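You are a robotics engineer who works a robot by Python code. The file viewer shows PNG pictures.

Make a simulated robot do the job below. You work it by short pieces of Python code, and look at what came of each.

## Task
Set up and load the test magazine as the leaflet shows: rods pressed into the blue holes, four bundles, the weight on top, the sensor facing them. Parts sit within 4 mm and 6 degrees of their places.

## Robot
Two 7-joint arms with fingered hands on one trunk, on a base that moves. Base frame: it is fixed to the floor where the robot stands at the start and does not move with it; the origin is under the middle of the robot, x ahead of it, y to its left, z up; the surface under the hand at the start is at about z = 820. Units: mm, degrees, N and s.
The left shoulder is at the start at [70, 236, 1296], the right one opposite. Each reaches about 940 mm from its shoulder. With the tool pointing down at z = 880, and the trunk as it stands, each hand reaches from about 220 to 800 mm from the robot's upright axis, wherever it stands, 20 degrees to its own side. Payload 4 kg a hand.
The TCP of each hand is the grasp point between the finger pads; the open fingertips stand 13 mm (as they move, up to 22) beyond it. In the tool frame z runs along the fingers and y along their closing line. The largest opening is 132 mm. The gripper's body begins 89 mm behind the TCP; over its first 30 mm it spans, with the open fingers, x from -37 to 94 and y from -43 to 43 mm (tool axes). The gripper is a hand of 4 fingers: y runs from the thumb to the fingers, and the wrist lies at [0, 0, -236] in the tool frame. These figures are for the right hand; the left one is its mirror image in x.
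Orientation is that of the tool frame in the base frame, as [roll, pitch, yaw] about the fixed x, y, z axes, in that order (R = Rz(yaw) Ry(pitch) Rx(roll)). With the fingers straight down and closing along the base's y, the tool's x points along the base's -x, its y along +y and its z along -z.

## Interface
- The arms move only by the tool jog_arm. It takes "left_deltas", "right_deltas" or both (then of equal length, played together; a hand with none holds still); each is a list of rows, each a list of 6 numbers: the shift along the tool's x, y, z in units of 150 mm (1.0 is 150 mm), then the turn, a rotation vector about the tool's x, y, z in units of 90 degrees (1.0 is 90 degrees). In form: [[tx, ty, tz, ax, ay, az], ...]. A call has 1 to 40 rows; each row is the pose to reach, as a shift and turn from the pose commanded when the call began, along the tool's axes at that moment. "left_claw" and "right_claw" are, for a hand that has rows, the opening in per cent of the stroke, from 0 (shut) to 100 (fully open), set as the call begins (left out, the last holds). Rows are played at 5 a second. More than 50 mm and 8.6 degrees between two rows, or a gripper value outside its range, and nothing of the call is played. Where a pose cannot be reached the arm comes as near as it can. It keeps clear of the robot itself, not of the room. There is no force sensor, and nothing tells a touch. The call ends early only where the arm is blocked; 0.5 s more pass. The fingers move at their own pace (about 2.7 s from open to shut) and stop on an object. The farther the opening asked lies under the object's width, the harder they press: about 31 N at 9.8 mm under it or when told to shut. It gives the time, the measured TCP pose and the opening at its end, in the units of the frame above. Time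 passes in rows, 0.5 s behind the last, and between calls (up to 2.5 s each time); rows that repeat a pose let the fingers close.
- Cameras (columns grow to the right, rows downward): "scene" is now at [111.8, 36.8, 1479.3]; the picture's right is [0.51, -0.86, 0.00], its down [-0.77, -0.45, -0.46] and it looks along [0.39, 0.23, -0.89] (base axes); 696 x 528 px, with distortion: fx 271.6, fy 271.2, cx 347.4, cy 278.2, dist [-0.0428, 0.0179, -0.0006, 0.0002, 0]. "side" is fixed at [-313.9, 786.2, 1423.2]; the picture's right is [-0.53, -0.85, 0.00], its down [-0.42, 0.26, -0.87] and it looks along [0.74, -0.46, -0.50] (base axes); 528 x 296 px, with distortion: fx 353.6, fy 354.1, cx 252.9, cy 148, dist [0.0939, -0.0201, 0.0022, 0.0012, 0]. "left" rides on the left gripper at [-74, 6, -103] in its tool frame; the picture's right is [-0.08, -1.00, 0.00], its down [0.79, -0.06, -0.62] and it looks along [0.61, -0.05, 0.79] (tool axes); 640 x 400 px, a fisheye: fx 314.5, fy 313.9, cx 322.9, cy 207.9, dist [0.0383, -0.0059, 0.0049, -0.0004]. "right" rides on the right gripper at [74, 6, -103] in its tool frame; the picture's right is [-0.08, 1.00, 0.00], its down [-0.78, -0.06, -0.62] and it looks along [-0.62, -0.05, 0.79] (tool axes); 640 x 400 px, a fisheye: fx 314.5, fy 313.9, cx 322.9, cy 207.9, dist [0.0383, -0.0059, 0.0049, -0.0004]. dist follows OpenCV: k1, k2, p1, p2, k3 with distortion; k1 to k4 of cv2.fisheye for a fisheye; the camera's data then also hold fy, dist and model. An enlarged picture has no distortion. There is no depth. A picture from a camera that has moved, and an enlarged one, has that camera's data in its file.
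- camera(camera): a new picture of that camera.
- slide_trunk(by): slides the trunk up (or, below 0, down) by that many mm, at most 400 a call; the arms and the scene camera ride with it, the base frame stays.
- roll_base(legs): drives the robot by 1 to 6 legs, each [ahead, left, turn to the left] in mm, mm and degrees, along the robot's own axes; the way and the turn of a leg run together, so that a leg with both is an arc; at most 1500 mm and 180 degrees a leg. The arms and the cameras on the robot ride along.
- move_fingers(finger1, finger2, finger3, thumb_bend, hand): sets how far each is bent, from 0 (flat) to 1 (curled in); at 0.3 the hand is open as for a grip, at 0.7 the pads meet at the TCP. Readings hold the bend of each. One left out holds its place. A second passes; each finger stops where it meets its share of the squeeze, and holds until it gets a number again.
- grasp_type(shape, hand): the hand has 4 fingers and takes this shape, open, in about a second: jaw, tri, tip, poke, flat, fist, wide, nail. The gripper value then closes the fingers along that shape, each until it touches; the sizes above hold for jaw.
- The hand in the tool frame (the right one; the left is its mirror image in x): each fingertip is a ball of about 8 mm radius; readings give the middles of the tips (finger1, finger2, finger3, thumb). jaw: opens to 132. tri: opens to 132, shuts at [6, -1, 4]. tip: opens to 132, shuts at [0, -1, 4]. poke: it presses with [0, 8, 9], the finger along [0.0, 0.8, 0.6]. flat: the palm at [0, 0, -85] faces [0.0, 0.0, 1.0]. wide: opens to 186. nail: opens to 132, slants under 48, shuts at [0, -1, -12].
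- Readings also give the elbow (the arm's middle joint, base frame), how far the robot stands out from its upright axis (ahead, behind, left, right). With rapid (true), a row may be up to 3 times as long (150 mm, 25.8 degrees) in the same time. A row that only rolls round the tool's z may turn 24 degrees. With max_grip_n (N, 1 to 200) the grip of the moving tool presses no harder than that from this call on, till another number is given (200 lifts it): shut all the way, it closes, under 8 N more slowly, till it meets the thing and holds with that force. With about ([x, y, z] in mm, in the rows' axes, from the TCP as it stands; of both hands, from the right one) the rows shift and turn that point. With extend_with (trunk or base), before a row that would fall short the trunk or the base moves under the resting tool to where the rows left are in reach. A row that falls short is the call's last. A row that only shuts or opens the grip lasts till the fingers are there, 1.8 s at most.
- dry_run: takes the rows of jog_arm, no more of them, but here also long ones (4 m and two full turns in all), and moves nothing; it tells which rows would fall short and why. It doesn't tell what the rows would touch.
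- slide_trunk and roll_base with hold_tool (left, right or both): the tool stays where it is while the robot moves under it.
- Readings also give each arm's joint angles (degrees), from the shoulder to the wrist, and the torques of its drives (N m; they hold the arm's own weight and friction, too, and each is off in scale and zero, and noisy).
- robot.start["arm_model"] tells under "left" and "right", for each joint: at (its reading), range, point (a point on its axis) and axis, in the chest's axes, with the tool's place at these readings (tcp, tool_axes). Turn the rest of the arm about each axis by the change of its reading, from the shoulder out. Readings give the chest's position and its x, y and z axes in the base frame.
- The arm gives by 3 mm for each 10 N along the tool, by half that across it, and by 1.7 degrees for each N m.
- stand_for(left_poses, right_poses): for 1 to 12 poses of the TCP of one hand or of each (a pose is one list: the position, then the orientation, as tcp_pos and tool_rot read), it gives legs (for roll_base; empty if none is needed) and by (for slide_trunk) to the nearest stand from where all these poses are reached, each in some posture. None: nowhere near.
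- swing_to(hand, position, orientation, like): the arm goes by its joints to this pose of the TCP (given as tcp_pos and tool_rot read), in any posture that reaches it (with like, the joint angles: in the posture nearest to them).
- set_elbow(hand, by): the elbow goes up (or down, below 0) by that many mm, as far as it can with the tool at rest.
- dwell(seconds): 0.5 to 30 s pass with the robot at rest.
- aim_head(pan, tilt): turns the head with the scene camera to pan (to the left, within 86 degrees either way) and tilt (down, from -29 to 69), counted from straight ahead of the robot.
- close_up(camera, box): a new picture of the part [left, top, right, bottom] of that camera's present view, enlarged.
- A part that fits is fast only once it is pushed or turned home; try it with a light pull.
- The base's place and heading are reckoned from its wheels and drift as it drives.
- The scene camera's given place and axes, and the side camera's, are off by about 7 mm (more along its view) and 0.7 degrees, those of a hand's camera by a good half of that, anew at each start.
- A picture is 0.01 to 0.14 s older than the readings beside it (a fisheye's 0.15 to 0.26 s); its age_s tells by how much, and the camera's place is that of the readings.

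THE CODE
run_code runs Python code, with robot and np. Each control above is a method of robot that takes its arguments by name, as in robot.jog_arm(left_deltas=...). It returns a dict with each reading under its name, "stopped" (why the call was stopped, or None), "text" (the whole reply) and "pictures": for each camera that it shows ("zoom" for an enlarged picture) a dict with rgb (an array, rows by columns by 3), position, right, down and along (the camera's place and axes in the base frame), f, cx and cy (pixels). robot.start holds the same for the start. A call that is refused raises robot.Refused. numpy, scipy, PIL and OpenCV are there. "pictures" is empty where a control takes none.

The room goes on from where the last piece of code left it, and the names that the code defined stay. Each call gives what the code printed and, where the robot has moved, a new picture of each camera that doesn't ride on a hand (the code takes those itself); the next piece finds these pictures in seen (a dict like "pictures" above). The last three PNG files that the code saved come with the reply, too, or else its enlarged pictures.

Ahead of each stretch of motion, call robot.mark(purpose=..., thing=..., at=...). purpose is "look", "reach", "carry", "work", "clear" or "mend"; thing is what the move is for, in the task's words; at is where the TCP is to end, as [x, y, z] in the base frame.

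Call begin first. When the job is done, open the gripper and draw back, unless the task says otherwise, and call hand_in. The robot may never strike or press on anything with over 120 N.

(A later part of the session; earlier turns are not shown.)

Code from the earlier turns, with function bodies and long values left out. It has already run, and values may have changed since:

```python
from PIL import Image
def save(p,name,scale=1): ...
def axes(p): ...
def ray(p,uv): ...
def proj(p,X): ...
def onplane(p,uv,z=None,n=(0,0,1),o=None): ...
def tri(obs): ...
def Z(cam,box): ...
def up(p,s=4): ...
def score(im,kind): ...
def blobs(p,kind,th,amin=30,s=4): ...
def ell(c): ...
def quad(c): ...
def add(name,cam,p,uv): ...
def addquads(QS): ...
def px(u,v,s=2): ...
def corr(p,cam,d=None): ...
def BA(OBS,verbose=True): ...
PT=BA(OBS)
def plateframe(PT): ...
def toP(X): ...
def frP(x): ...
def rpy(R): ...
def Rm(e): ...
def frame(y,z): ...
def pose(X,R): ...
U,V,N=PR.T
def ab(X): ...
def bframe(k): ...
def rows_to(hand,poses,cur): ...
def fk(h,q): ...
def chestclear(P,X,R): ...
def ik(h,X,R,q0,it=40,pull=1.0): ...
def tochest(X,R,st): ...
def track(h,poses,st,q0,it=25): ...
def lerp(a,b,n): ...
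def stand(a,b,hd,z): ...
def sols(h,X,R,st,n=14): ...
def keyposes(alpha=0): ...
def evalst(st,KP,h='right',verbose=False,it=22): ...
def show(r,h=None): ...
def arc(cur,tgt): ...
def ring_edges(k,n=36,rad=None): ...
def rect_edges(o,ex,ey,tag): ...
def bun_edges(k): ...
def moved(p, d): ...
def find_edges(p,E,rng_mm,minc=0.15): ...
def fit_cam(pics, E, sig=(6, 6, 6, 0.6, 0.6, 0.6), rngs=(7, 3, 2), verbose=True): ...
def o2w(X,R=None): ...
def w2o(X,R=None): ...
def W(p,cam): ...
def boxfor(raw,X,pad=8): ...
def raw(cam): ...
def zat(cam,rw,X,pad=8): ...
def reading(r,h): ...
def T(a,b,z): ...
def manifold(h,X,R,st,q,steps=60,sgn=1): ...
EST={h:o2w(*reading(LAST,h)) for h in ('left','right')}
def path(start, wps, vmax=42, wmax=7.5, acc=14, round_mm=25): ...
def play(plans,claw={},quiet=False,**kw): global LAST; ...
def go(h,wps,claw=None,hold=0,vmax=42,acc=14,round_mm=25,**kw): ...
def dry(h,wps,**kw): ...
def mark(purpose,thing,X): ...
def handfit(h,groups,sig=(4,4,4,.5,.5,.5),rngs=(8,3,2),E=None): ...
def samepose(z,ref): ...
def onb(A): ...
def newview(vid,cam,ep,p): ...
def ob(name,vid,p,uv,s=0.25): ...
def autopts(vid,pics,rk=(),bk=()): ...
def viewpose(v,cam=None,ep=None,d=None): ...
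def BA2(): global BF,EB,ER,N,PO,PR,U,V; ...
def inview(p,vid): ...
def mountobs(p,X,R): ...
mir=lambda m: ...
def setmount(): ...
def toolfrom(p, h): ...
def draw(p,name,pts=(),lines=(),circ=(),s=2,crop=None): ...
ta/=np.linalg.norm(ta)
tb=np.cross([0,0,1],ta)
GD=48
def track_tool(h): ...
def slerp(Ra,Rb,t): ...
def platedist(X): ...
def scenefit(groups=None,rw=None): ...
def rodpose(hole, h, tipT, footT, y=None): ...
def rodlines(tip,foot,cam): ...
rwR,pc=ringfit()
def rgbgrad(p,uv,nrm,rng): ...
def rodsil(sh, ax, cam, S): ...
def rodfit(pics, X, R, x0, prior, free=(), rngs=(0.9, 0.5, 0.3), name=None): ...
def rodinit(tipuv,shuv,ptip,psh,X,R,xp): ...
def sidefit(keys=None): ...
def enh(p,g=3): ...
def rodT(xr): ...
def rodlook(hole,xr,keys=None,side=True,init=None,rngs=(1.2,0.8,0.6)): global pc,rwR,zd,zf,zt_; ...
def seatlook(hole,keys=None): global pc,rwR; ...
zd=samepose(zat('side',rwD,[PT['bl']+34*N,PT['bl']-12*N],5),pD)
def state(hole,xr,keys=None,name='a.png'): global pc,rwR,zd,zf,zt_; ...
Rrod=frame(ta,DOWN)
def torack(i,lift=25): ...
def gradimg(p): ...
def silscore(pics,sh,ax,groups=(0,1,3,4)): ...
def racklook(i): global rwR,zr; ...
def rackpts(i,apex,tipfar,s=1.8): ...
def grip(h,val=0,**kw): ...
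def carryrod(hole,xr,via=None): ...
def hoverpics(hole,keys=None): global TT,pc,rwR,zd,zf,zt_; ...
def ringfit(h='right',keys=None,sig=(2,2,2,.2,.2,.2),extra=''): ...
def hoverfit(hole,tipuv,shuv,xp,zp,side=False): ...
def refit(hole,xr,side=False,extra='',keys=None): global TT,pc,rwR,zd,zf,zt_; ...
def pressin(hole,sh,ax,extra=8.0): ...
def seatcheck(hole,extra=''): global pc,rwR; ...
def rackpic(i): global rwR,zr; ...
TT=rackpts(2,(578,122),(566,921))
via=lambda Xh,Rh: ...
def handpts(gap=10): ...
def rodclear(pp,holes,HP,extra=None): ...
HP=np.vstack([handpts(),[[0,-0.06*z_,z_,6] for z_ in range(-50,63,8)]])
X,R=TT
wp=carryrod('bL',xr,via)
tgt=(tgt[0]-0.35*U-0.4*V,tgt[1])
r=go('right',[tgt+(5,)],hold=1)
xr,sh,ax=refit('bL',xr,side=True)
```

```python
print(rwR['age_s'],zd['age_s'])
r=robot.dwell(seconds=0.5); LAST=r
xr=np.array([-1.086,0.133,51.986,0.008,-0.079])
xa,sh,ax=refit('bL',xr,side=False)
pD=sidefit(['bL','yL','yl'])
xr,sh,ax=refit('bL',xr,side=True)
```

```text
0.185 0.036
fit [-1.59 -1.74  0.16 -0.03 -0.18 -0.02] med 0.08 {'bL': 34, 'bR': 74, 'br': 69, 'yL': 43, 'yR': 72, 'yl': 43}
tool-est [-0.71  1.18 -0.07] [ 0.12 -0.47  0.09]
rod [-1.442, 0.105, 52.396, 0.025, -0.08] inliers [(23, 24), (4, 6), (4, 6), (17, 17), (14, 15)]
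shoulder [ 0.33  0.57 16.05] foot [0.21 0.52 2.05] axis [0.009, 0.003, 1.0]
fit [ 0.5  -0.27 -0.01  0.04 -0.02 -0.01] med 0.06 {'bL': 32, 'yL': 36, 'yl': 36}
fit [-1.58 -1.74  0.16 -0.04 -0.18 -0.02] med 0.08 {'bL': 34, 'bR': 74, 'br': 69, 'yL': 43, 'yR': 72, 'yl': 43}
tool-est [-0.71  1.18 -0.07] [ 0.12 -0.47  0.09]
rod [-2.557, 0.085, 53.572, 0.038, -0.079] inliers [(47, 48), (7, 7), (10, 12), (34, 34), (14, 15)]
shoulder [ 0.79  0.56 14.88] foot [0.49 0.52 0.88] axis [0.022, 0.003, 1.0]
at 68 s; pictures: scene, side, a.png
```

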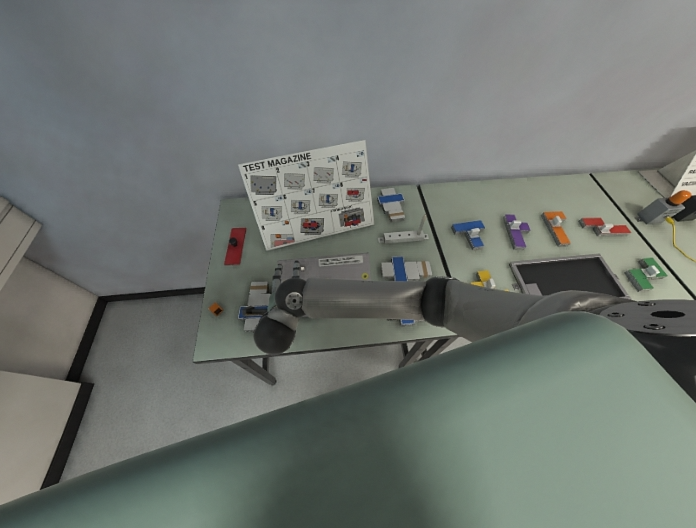

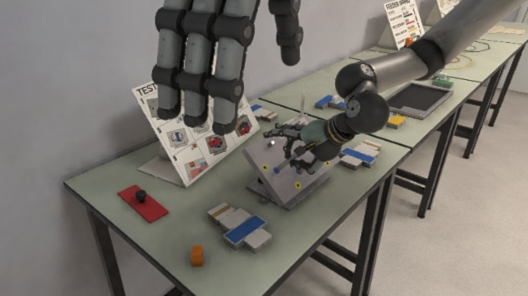

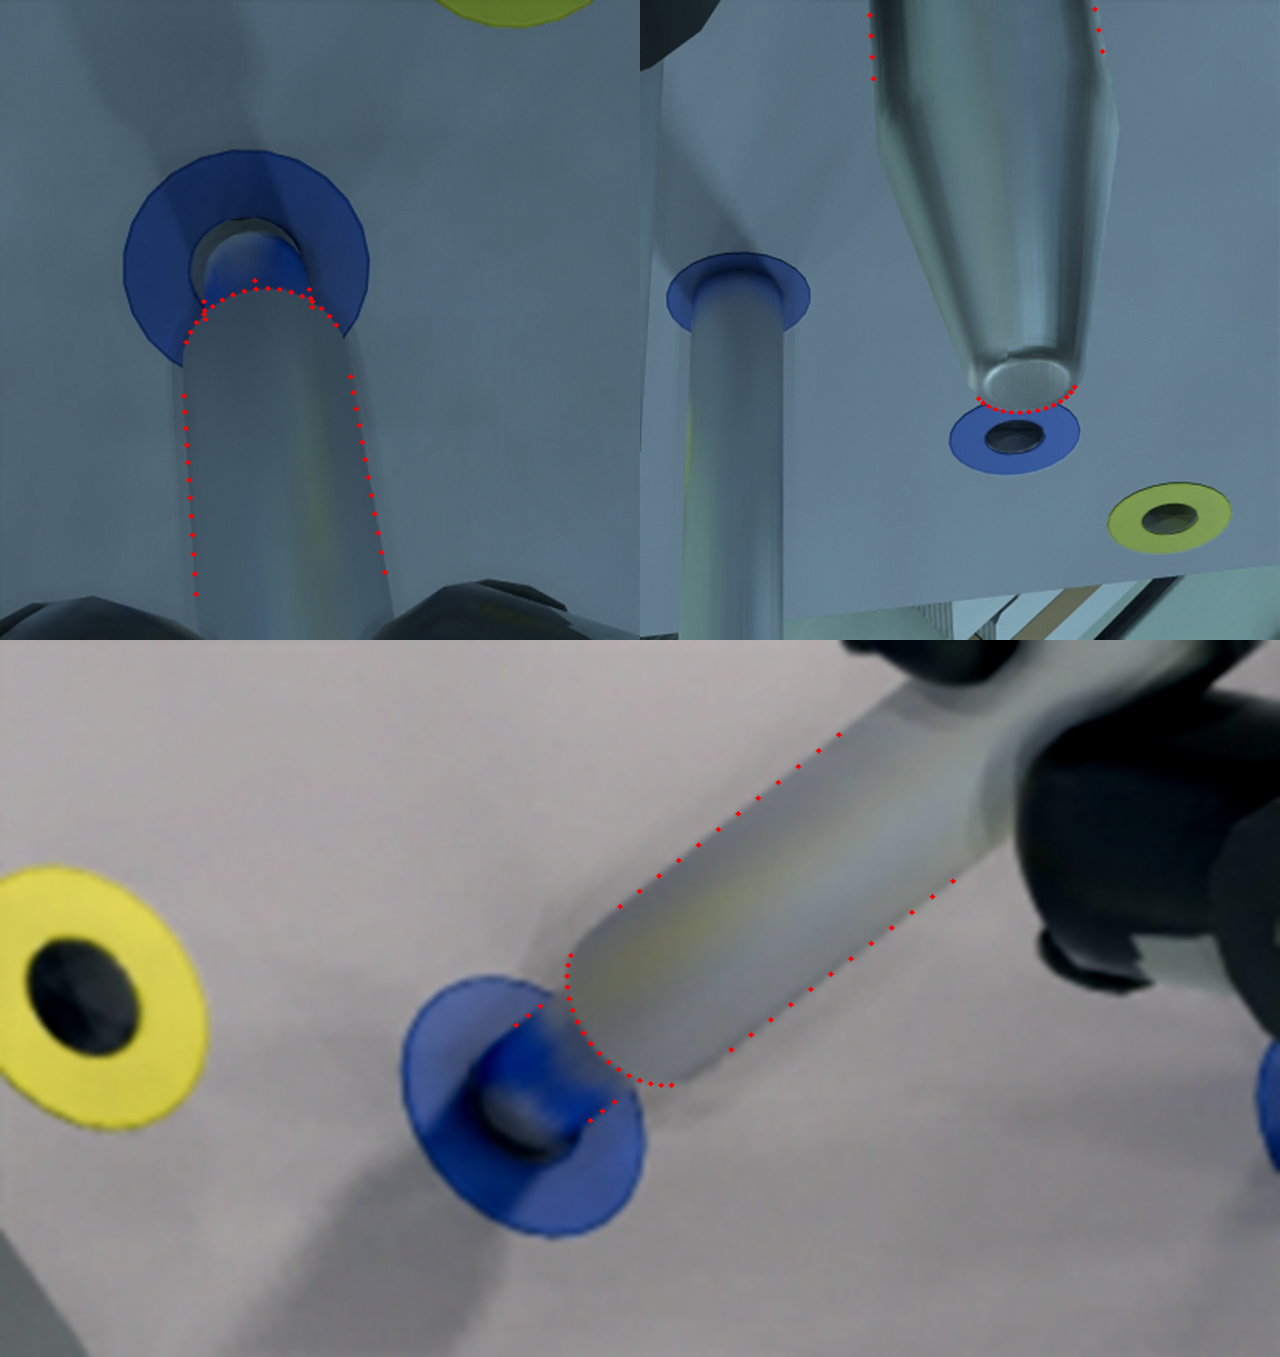

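```python
xr,sh,ax=(xr+xa)/2,None,None
X,R=TT; t_,f_=rodT(xr); ax=R@(t_-f_); ax/=np.linalg.norm(ax); sh=X+R@f_+14*ax
pressin('bL',sh,ax,extra=9)
T1,im1=seatcheck('bL'); Image.fromarray(im1).save('a.png')
```

```text
right rows 8 stopped None meas-est(tool) [ 2.05  0.45 -7.16] [-0.28  0.29  0.04] gap 9.6 q [ 39.  10. -79.  94. -60. -96. 149.] chest z 1445.0
[17.04, 1.78, 6.0, 0.71, 0.8, -0.33, -0.12]
fit [ 0.35 -0.67  1.46 -0.03 -0.05  0.08] med 0.08 {'bL': 29, 'bR': 89, 'br': 67, 'yL': 43, 'yR': 72, 'yl': 31}
tool-est [ 1.34  0.59 -6.97] tool [-2.78 -0.33 51.98]
at 70 s; pictures: scene, side, a.png
```

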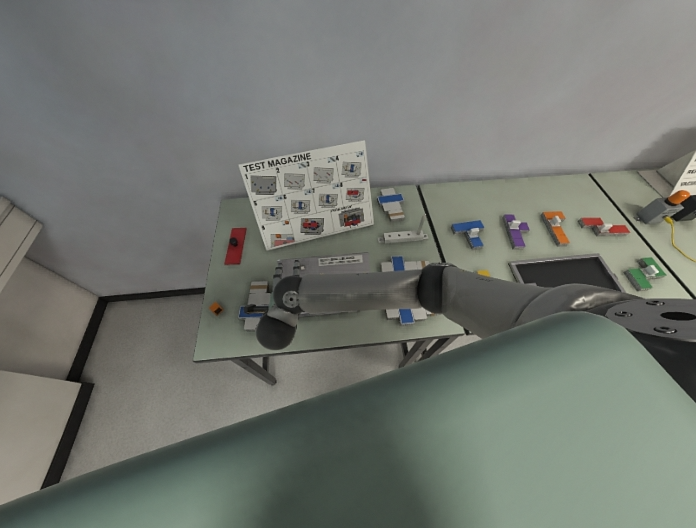

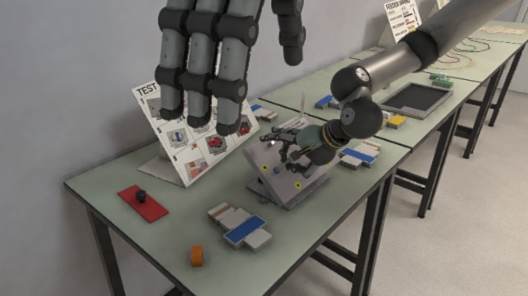

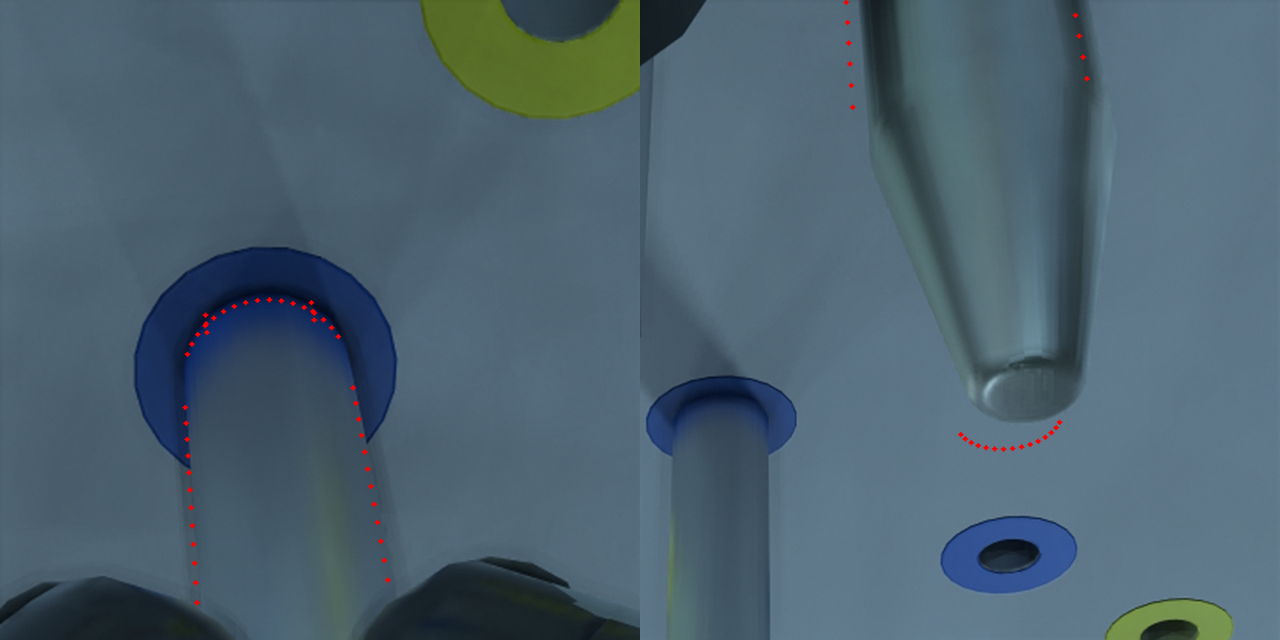

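```python
X,R=EST['right']
r=play({'right':[(X+d*N-0.6*V*d/11,R) for d in (4.5,9,11)]}); print(r['right_joint torques'])
T2,im2=seatcheck('bL'); Image.fromarray(np.vstack([im1,im2])).save('a.png')
X,R=EST['right']; X=X-3*N
G=PT['tip3']-[0,0,GD+1]
wp=[(X+N*35+U*14,R,25),(frP([-62,62,128]),R),(frP([60,72,130]),R),(frP([185,80,112]),slerp(R,Rrod,0.35)),(G+45*tb-25*ta+[0,0,55],Rrod),(G+8*tb+[0,0,8],Rrod,25),(G,Rrod,12)]
print(rodclear(path((X,R),wp),['bl','br','bL'],handpts(42)))
dry('right',wp)
```

```text
right rows 3 stopped None meas-est(tool) [-0.86  1.35  1.68] [-0.08  0.14  0.05] gap 9.3 q [ 37.  10. -77.  96. -60. -97. 147.] chest z 1445.9
[17.6, -1.31, 5.81, 6.39, 0.61, -1.27, -0.06]
fit [ 0.23 -0.84  0.84 -0.02 -0.12 -0.02] med 0.08 {'bL': 30, 'bR': 89, 'br': 67, 'yL': 42, 'yR': 72, 'yl': 34}
tool-est [-0.54  0.98  2.72] tool [-0.75  0.2  53.37]
[(14, 49), (16, 70), (16, 92), (20, 111), (35, 113), (26, 113), (36, 113), (65, 107), (100, 99), (134, 92), (154, 75), (173, 74), (199, 91), (227, 108), (252, 121), (281, 147), (303, 167), (317, 176), (326, 185), (332, 193), (334, 196)]
20 every row is in reach
at 71 s; pictures: scene, side, a.png
```

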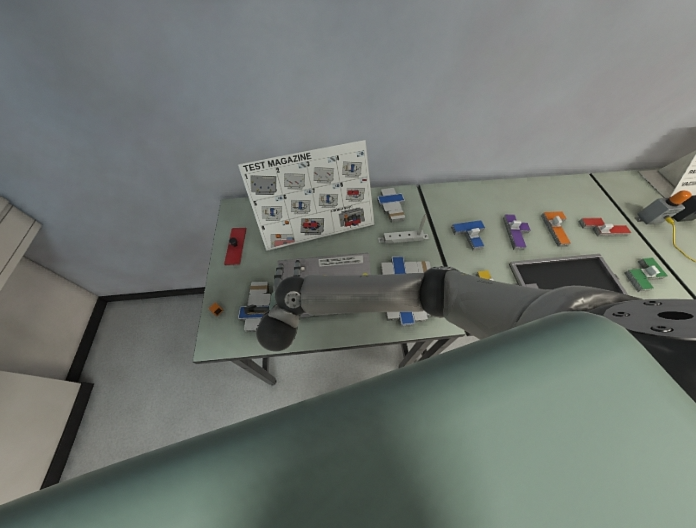

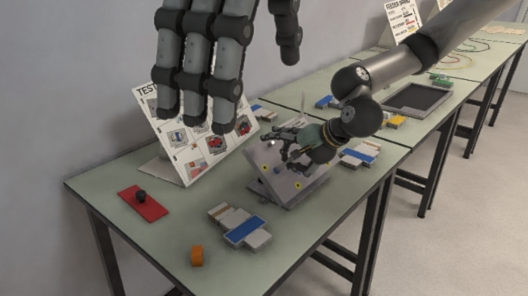

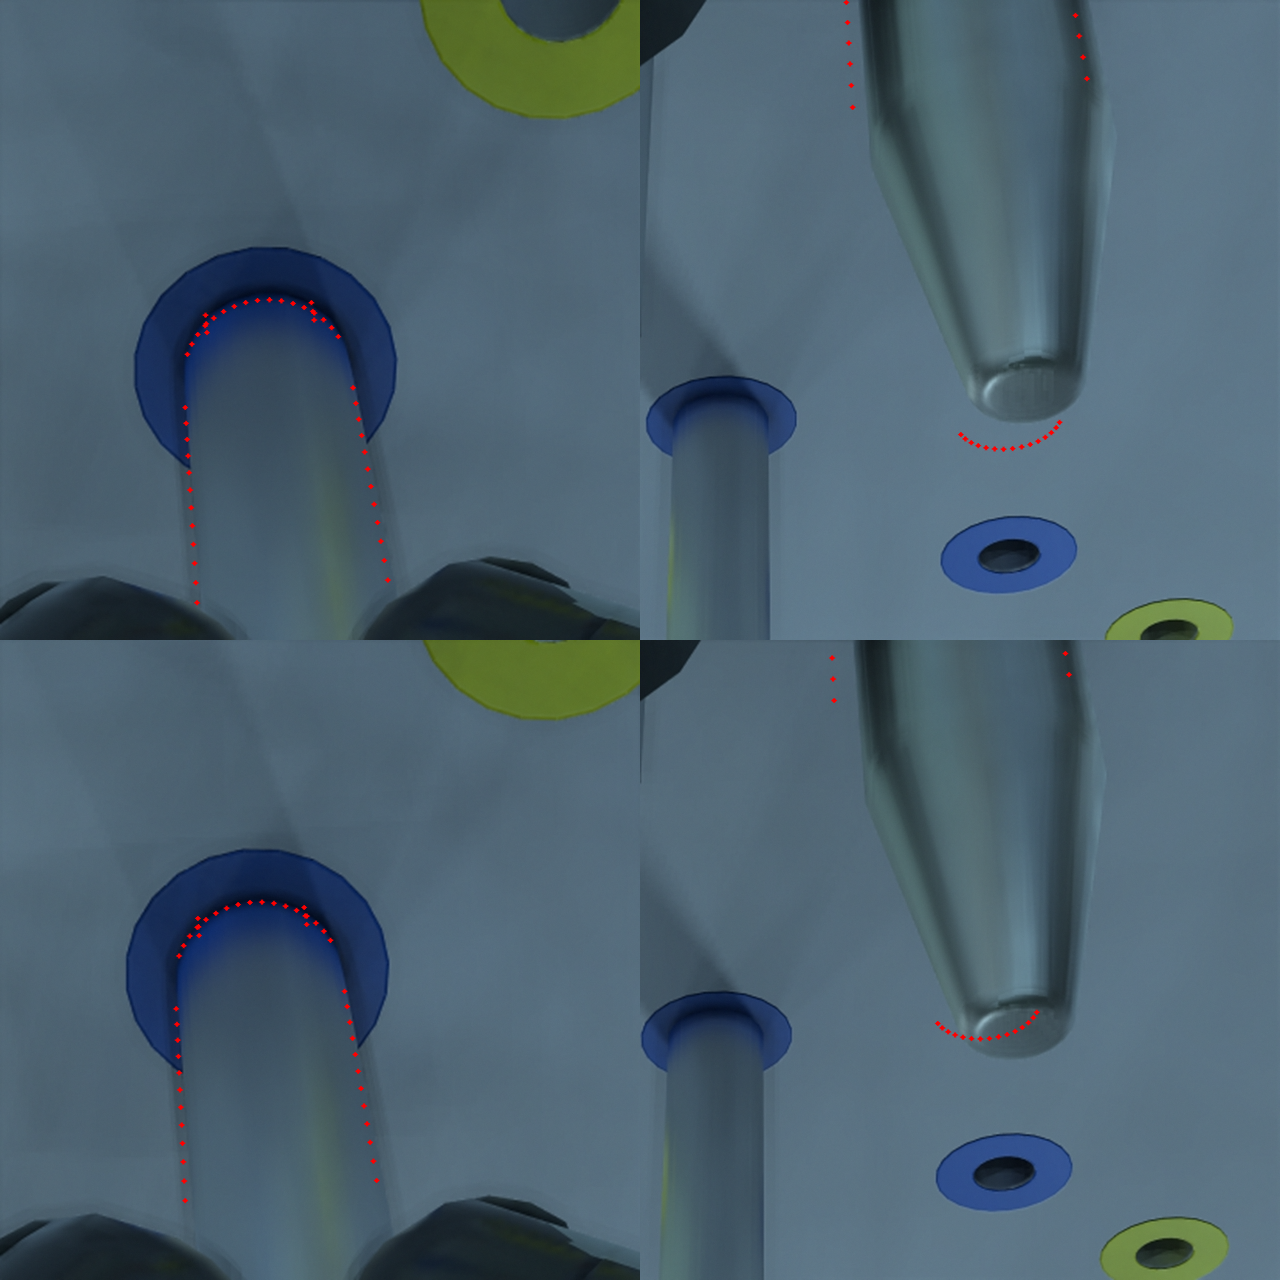

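```python
X,R=EST['right']
mark('clear','rod',wp[1][0])
r=play({'right':[(X-3*N,R)]*3},{'right':32})
mark('reach','rod',wp[-1][0])
r=go('right',wp,hold=2)
rackpic(3)
```

```text
right rows 3 stopped None meas-est(tool) [0.05 1.3  2.05] [0.02 0.29 0.04] gap 41.3 q [ 38.  10. -78.  95. -60. -96. 148.] chest z 1444.4
right rows 23 stopped None meas-est(tool) [2.34 4.68 0.9 ] [ 0.    0.3  -0.27] gap 41.3 q [ 49.  19.  12.  23. -14. -74.   3.] chest z 1445.6
cam-tool minus est (tool axes) [3.44 2.83 3.36] [-0.06  0.28 -0.2 ]
[[545.43 157.92]
 [505.09 984.48]]
at 79 s; pictures: scene, side, a.png
```

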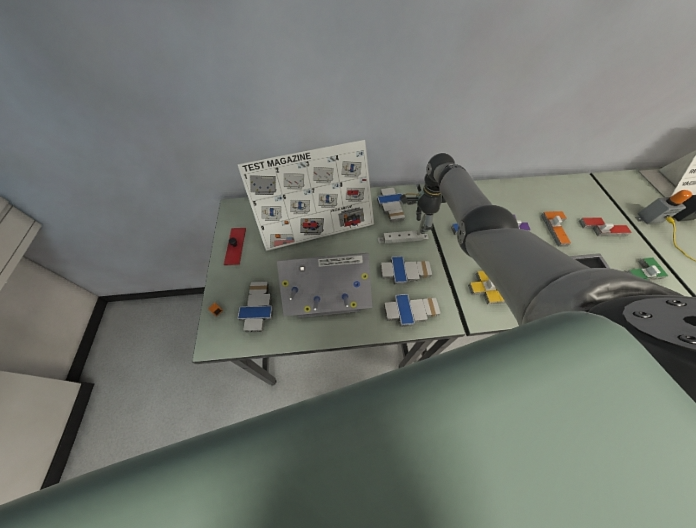

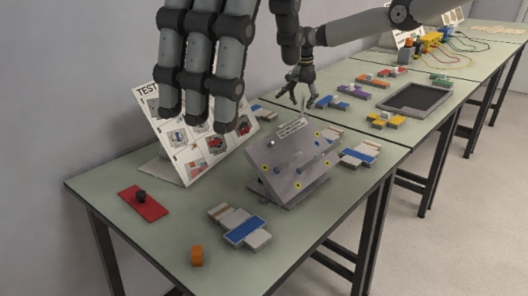

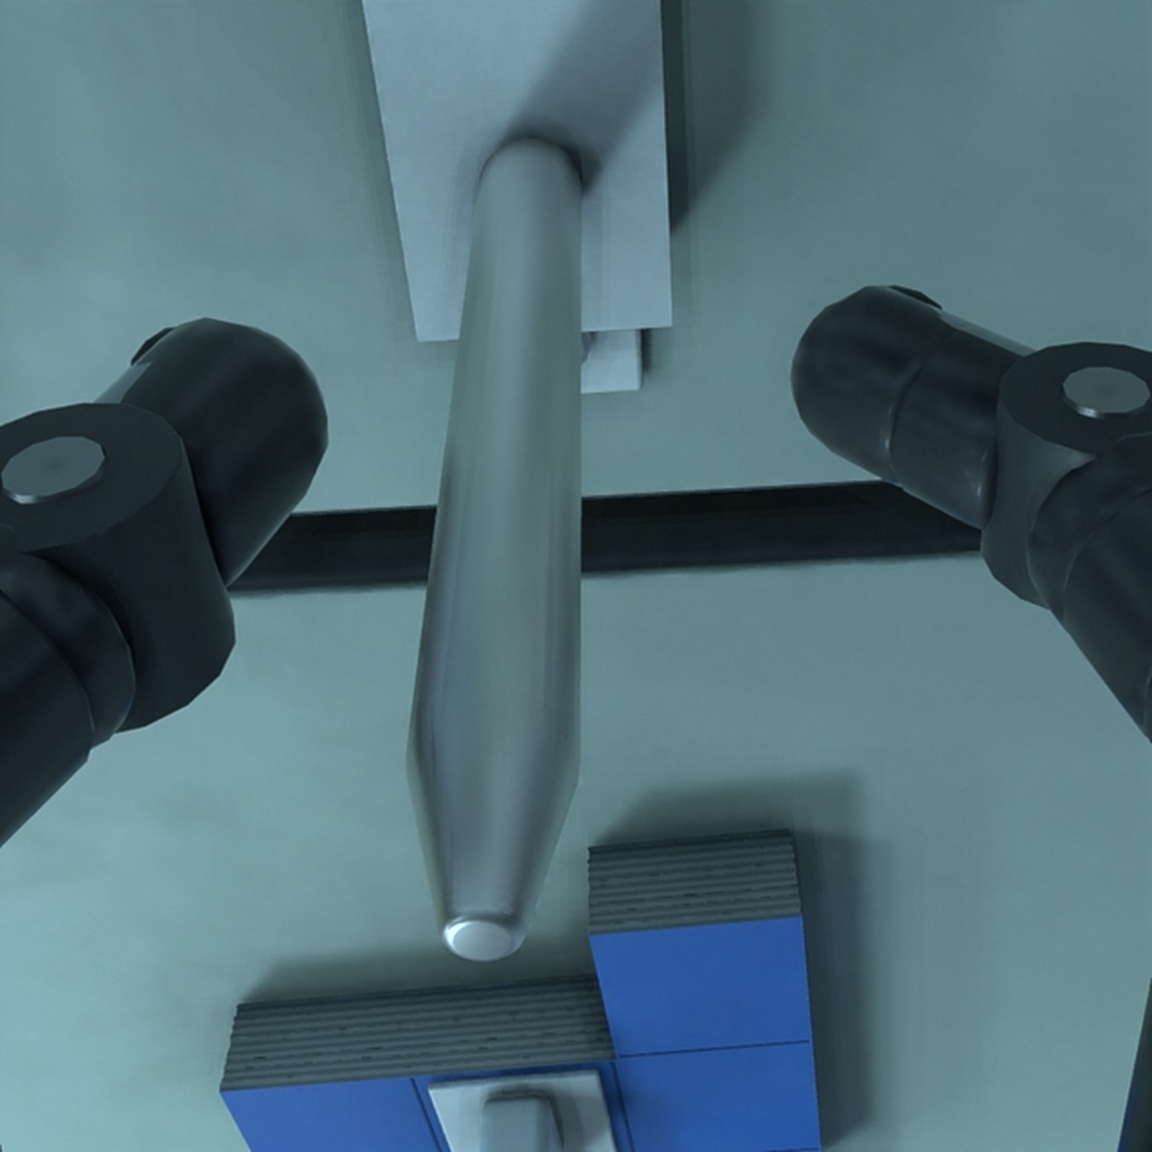

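```python
TT=rackpts(3,(531,138),(483,961))
EST['right']=TT; X,R=TT; off=R.T@(PT['tip3']-[0,0,55]-X)
r=play({'right':[(X+R@[0.8*off[0],0.75*off[1],0],R)]*9},{'right':0}); print(r['right_fingertips'])
assert r['right_finger_gap']<12
xr=np.array([-0.5,0.2,51.5,0,-0.07])
wp=carryrod('bR',xr,lambda Xh,Rh:[(Xh+N*18+U*25+V*8,Rh)])
print(rodclear(path(EST['right'],wp),['bl','br','bL'],HP)); dry('right',wp)
save(Z('right',[235,105,405,335]),'a.png',1.3)
```

```text
shift [ 2.46 -1.15  0.06] [ 1.88  0.12 -0.91 -0.06] rod middle in tool [-0.98 -4.    2.68]
right rows 9 stopped None meas-est(tool) [ 1.84  1.39 -2.42] [-0.04  0.02 -0.06] gap 7.8 q [ 47.  19.  12.  27. -15. -76.   4.] chest z 1445.6
[[22.6, 90.0, -2.4], [0.1, 8.7, 5.0], [-23.0, 93.1, -4.6], [-0.2, -11.4, 2.2]]
[(337, 198), (340, 200), (341, 200), (335, 193), (305, 163), (272, 133), (240, 114), (207, 102), (176, 81), (153, 77), (139, 70), (110, 58), (70, 33), (44, 23), (28, 12), (19, 5)]
16 every row is in reach
at 81 s; pictures: scene, side, a.png
```

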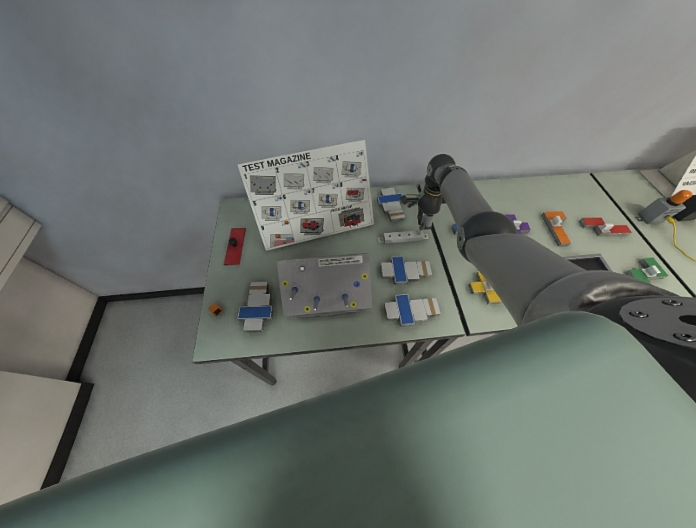

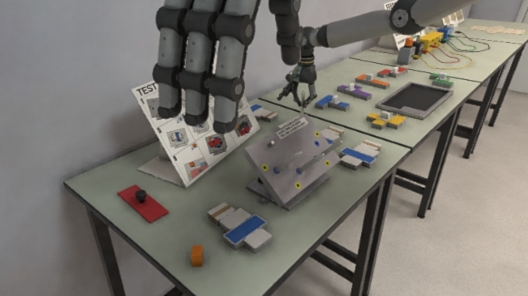

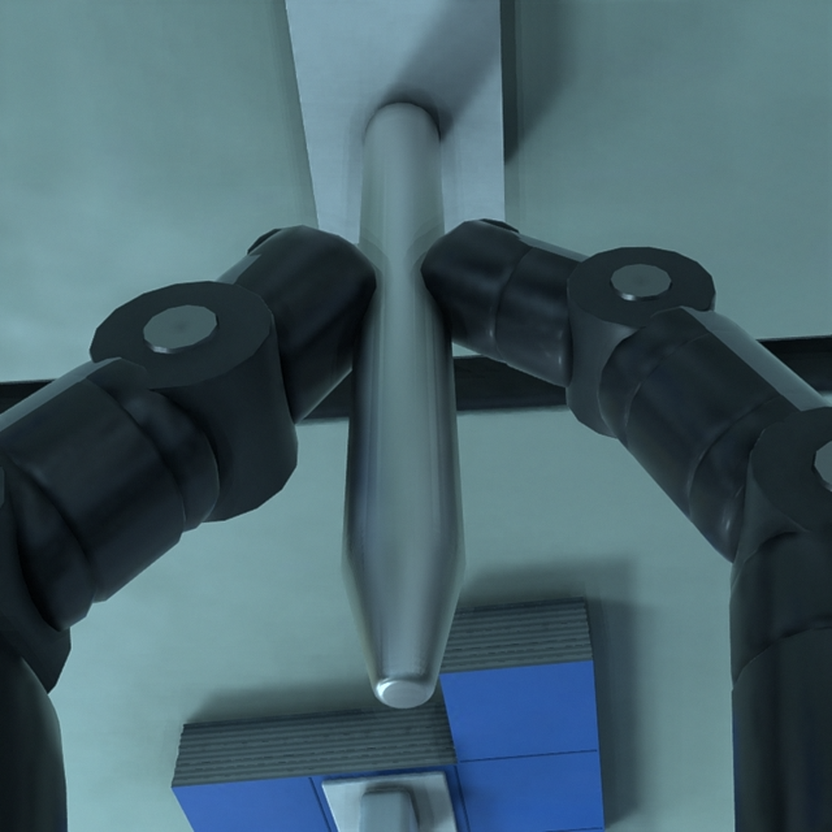

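```python
rwR,p,(X,R)=track_tool('right'); zr=W(Z('right',[235,105,405,335]),'right')
zf=W(Z('right',[288,102,348,162]),'right'); zt_=W(Z('right',[275,240,365,330]),'right')
def at(p,q,uv): return proj(q,p['position']+100*ray(p,uv)[0])[0]
for xp in (-1.5,-3,-4.5):
    x0=rodinit(at(zr,zt_,px(405,693,1.3)),at(zr,zf,px(402,136,1.3)),zt_,zf,X,R,xp); print(x0)
xr,sh,ax=rodfit([zf,zt_],X,R,x0*[0.7,1,1,1,1],[3,1,3,.05,.05],rngs=(1.2,0.6,0.4),name='a.png'); print(ax)
```

```text
cam-tool minus est (tool axes) [ 2.29 -0.46 -0.98] [-0.05  0.05 -0.01]
[-1.5  -0.28 50.4   0.   -0.02]
[-3.   -0.4  52.01  0.02 -0.02]
[-4.5  -0.52 53.56  0.03 -0.01]
rod [-2.576, -0.449, 51.252, 0.013, -0.016] inliers [(21, 23), (10, 10), (2, 6), (16, 17), (15, 15)]
[ 0.02 -0.01  1.  ]
at 81 s; pictures: a.png
```

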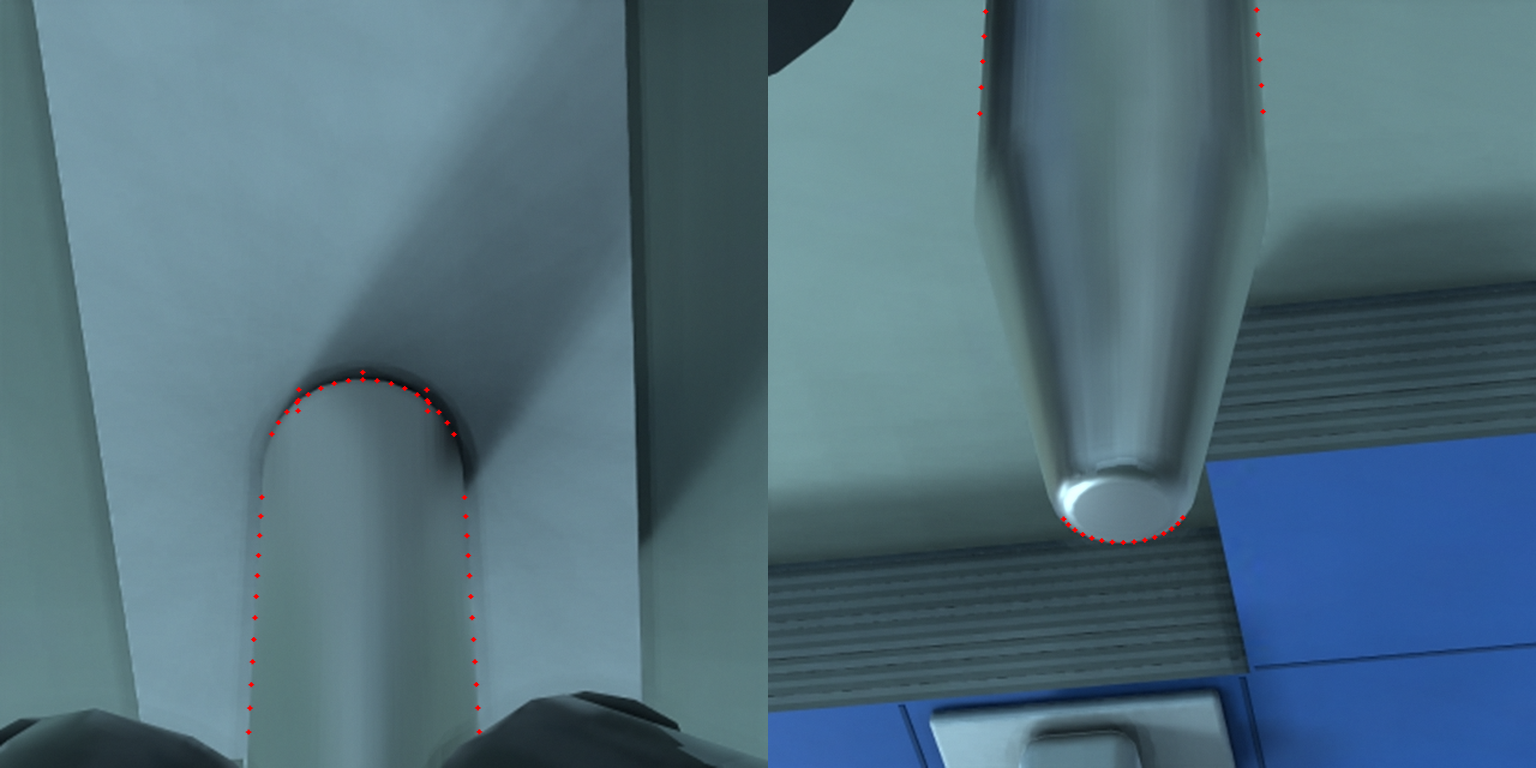

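```python
xr=np.array([-2.6,-0.2,51.5,0.02,-0.06])
X,R=EST['right']; EST['right']=(X+R@[1.5,0,-1],R)
wp=carryrod('bR',xr,lambda Xh,Rh:[(Xh+N*18+U*25+V*8,Rh)])
wp[-1]=(wp[-1][0]+1.2*V,)+wp[-1][1:]
mark('carry','rod',wp[-1][0]-22*N)
r=go('right',wp,hold=3)
hoverpics('bR')
```

```text
right rows 19 stopped None meas-est(tool) [-1.79  0.05 -0.45] [-0.2  -0.29 -0.18] gap 7.6 q [ 34.  40. -78. 123. -58. -93. 147.] chest z 1446.4
fit [-0.16 -0.46  0.9  -0.09 -0.18  0.04] med 0.08 {'bR': 39, 'br': 26, 'yR': 47, 'yr': 9}
tool-est [-1.31 -1.11 -1.32] [-0.25 -0.32 -0.28]
at 86 s; pictures: scene, side, a.png
```

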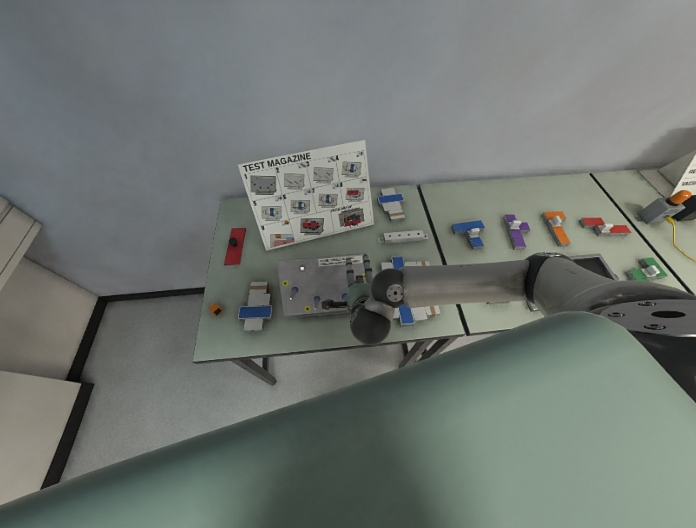

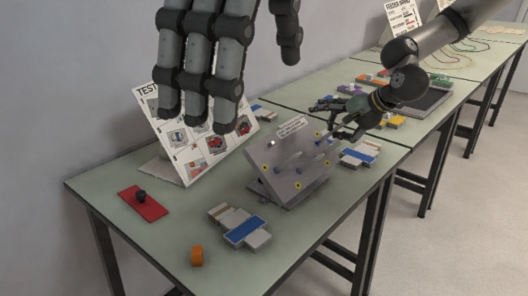

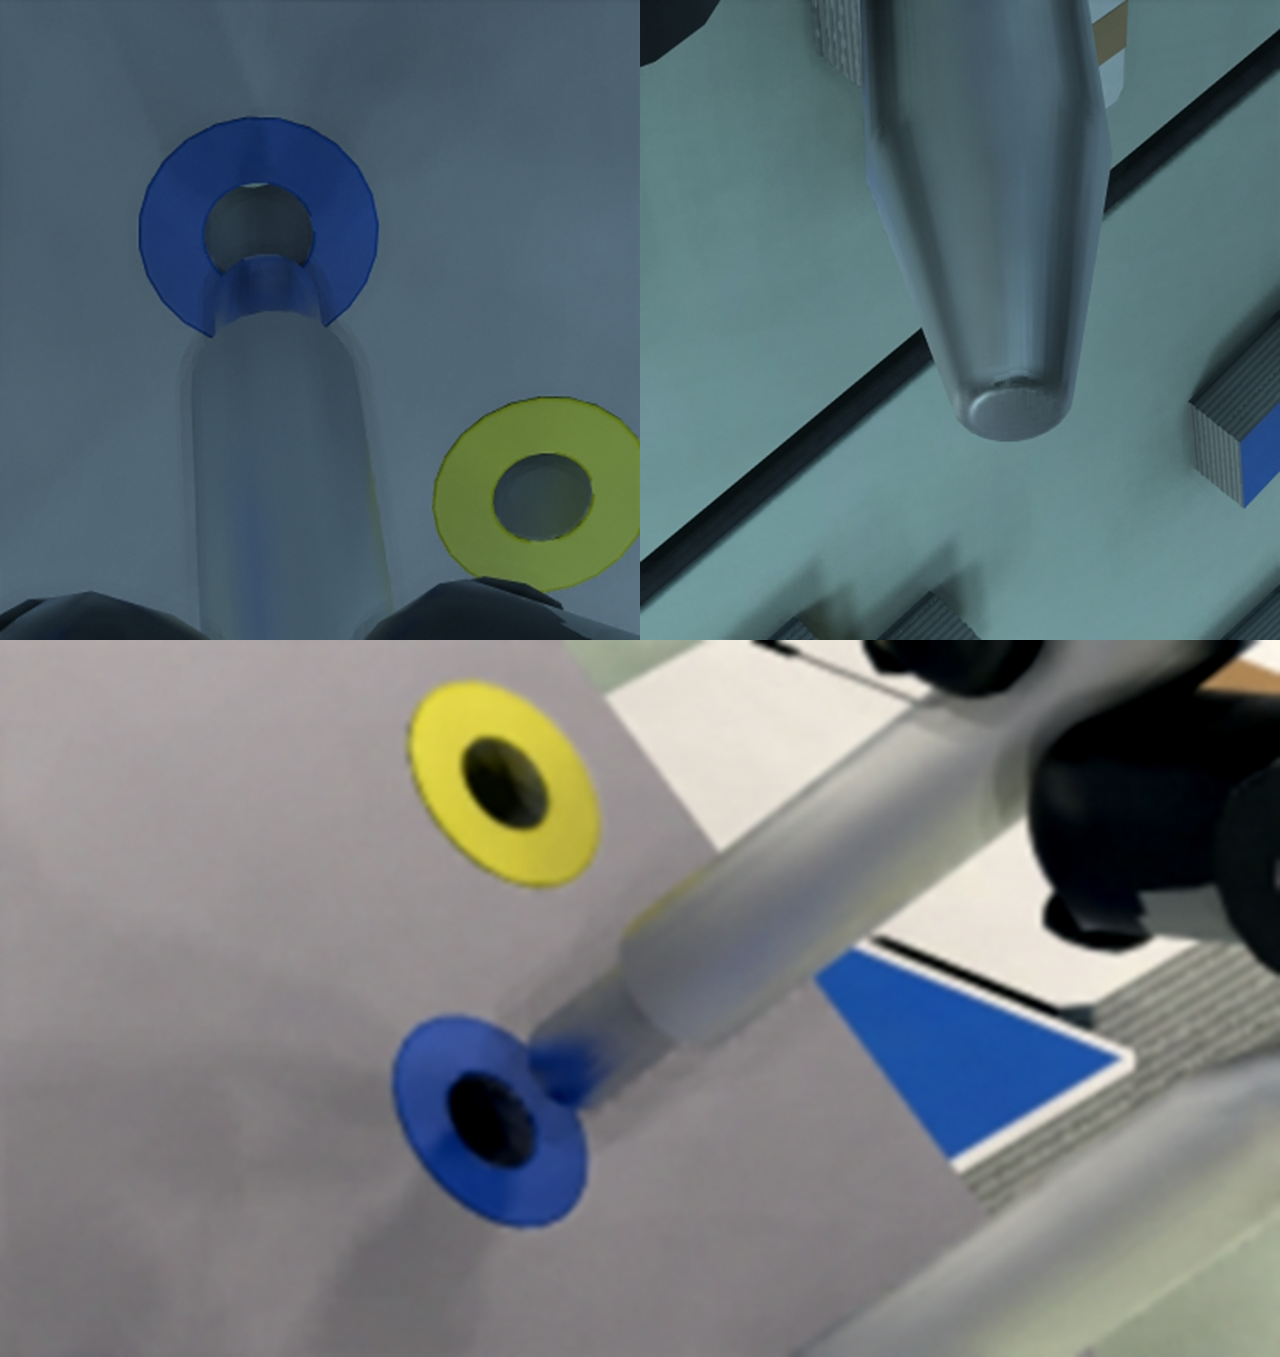

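```python
pD=sidefit(['bR','yR','yl','yL']); zd=samepose(zd,pD)
xr,sh,ax=hoverfit('bR',(1013-640,408),(274,386),-2.7,51.5,side=True)
EST['right']=TT
tgt=rodpose('bR',2.6,*rodT(xr)); tgt=(tgt[0]-0.3*U-0.6*V,tgt[1])
assert np.linalg.norm(tgt[0]-TT[0])<12
r=go('right',[tgt+(5,)],hold=2)
xa,sh,ax=refit('bR',xr,side=False,extra='AB')
xr,sh,ax=refit('bR',xr,side=True,extra='AB')
```

```text
fit [-0.23 -0.23  0.08  0.01 -0.01  0.03] med 0.06 {'bR': 34, 'yL': 36, 'yR': 36, 'yl': 36}
init [-2.7   0.05 52.19  0.02 -0.07]
rod [-2.751, -0.112, 51.84, 0.023, -0.072] inliers [(16, 48), (7, 9), (6, 11), (22, 32), (15, 15)]
shoulder [ 1.59 -0.23 22.93] foot [ 1.64 -0.33  8.93] axis [-0.003, 0.007, 1.0]
right rows 4 stopped None meas-est(tool) [1.04 0.15 0.68] [0.57 0.24 0.17] gap 7.6 q [ 37.  40. -81. 122. -59. -91. 151.] chest z 1446.4
fit [-0.59 -0.51  1.05 -0.08 -0.04  0.01] med 0.05 {'A': 10, 'B': 12, 'bR': 34, 'br': 25, 'yR': 36, 'yr': 13}
tool-est [ 0.59 -0.55  0.84] [0.48 0.21 0.1 ]
rod [-1.709, 0.048, 50.734, 0.011, -0.068] inliers [(23, 24), (9, 9), (4, 6), (17, 17), (15, 15)]
shoulder [-1.54 -1.2  16.82] foot [-1.43 -1.27  2.82] axis [-0.008, 0.005, 1.0]
fit [-0.59 -0.51  1.05 -0.08 -0.04  0.01] med 0.05 {'A': 10, 'B': 12, 'bR': 34, 'br': 25, 'yR': 36, 'yr': 13}
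tool-est [ 0.59 -0.55  0.84] [0.48 0.21 0.1 ]
rod [-2.379, 0.01, 51.444, 0.019, -0.069] inliers [(26, 46), (7, 9), (4, 12), (27, 33), (15, 15)]
shoulder [-1.23 -1.29 16.11] foot [-1.23 -1.37  2.11] axis [-0.0, 0.006, 1.0]
at 87 s; pictures: scene, side, a.png
```

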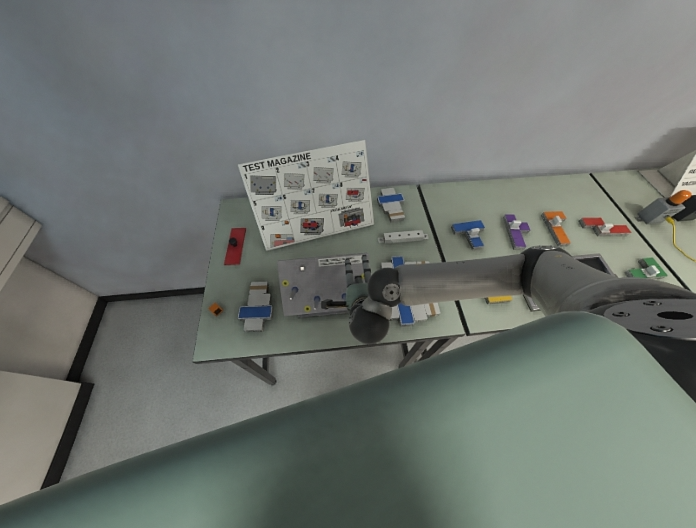

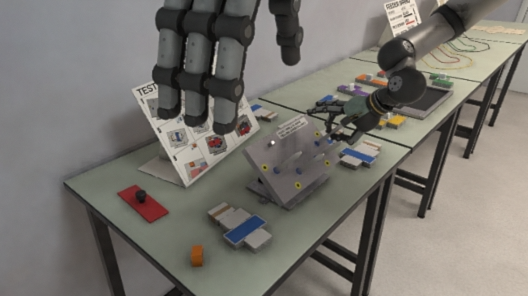

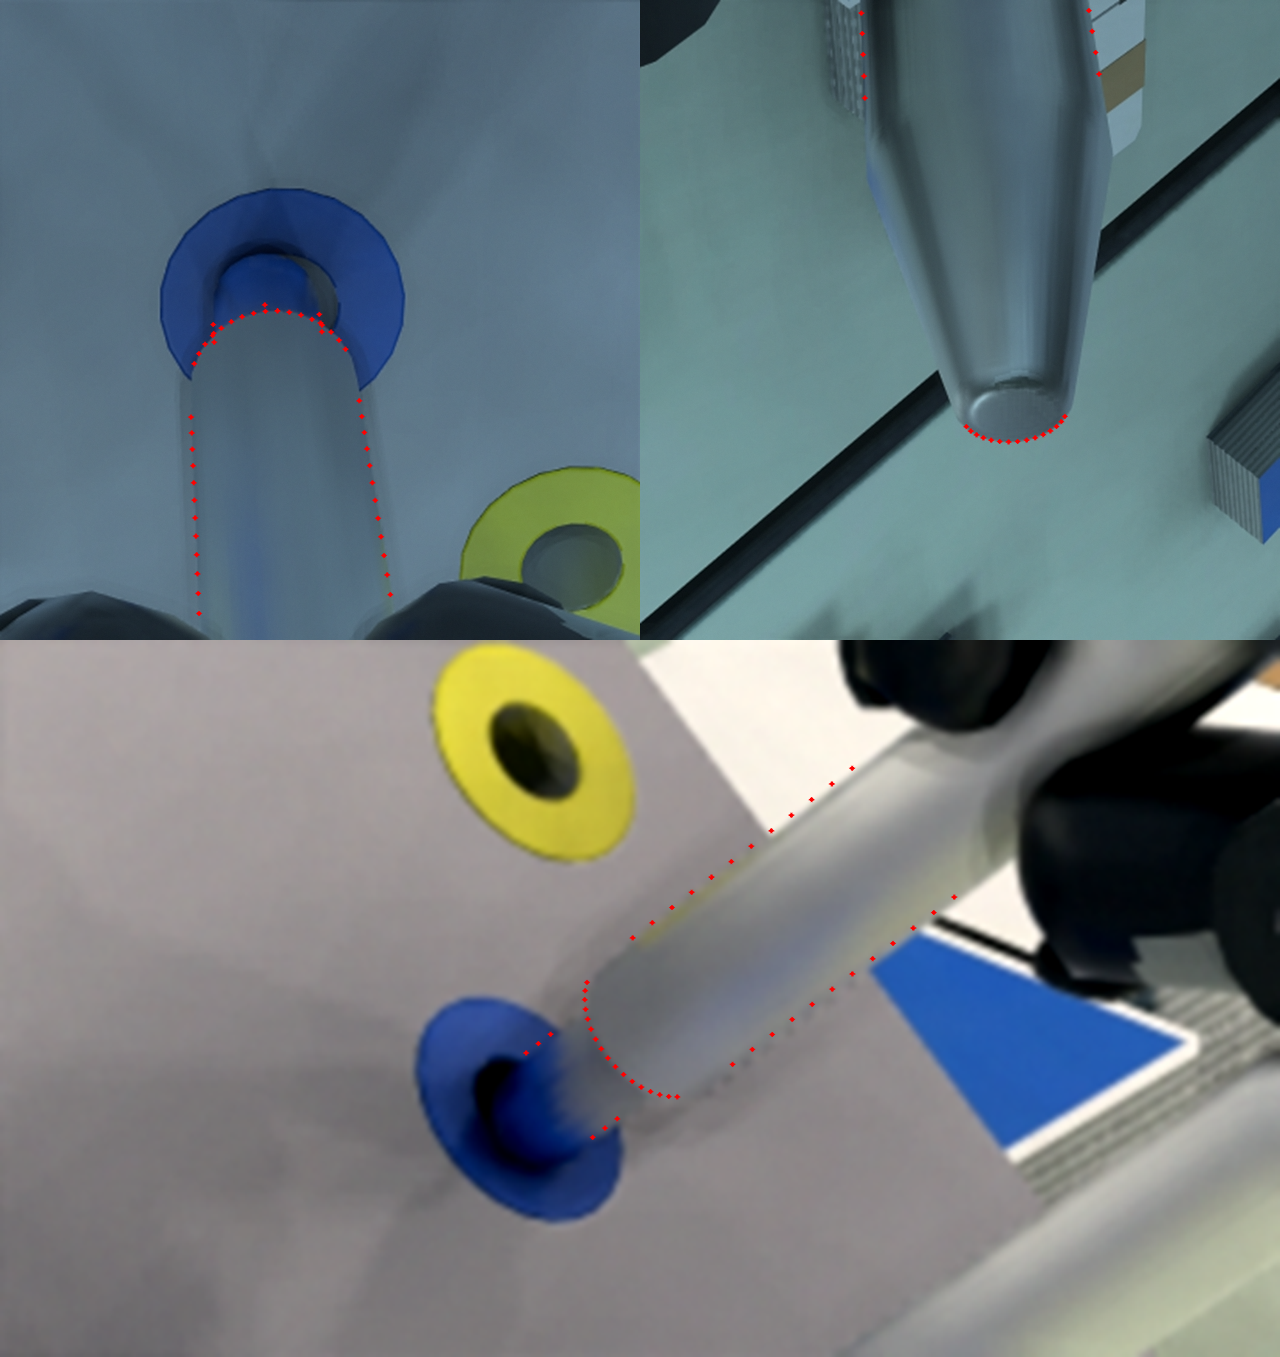

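```python
EST['right']=TT; X,R=TT
mark('work','rod',X-15*N)
c=1.15*U+1.3*V
r=play({'right':[(X+c,R),(X+c-1*N,R),(X+c-3*N,R),(X+c-5*N,R),(X+c-5*N,R)]})
xr,sh,ax=refit('bR',xr,side=True,extra='AB')
```

```text
right rows 5 stopped None meas-est(tool) [-0.5   2.21 -1.31] [-0.31  0.03 -0.07] gap 7.5 q [ 39.  40. -83. 121. -59. -91. 153.] chest z 1446.4
fit [-1.16 -1.47 -0.94  0.   -0.13  0.01] med 0.06 {'A': 8, 'B': 14, 'bR': 33, 'br': 26, 'yR': 33, 'yr': 9}
tool-est [-0.72  0.44 -1.18] [-0.48 -0.07 -0.04]
rod [-2.629, 0.058, 51.57, 0.036, -0.085] inliers [(35, 47), (5, 9), (6, 12), (28, 34), (15, 15)]
shoulder [ 0.13  0.1  12.14] foot [-0.08 -0.08 -1.86] axis [0.015, 0.013, 1.0]
at 89 s; pictures: scene, side, a.png
```

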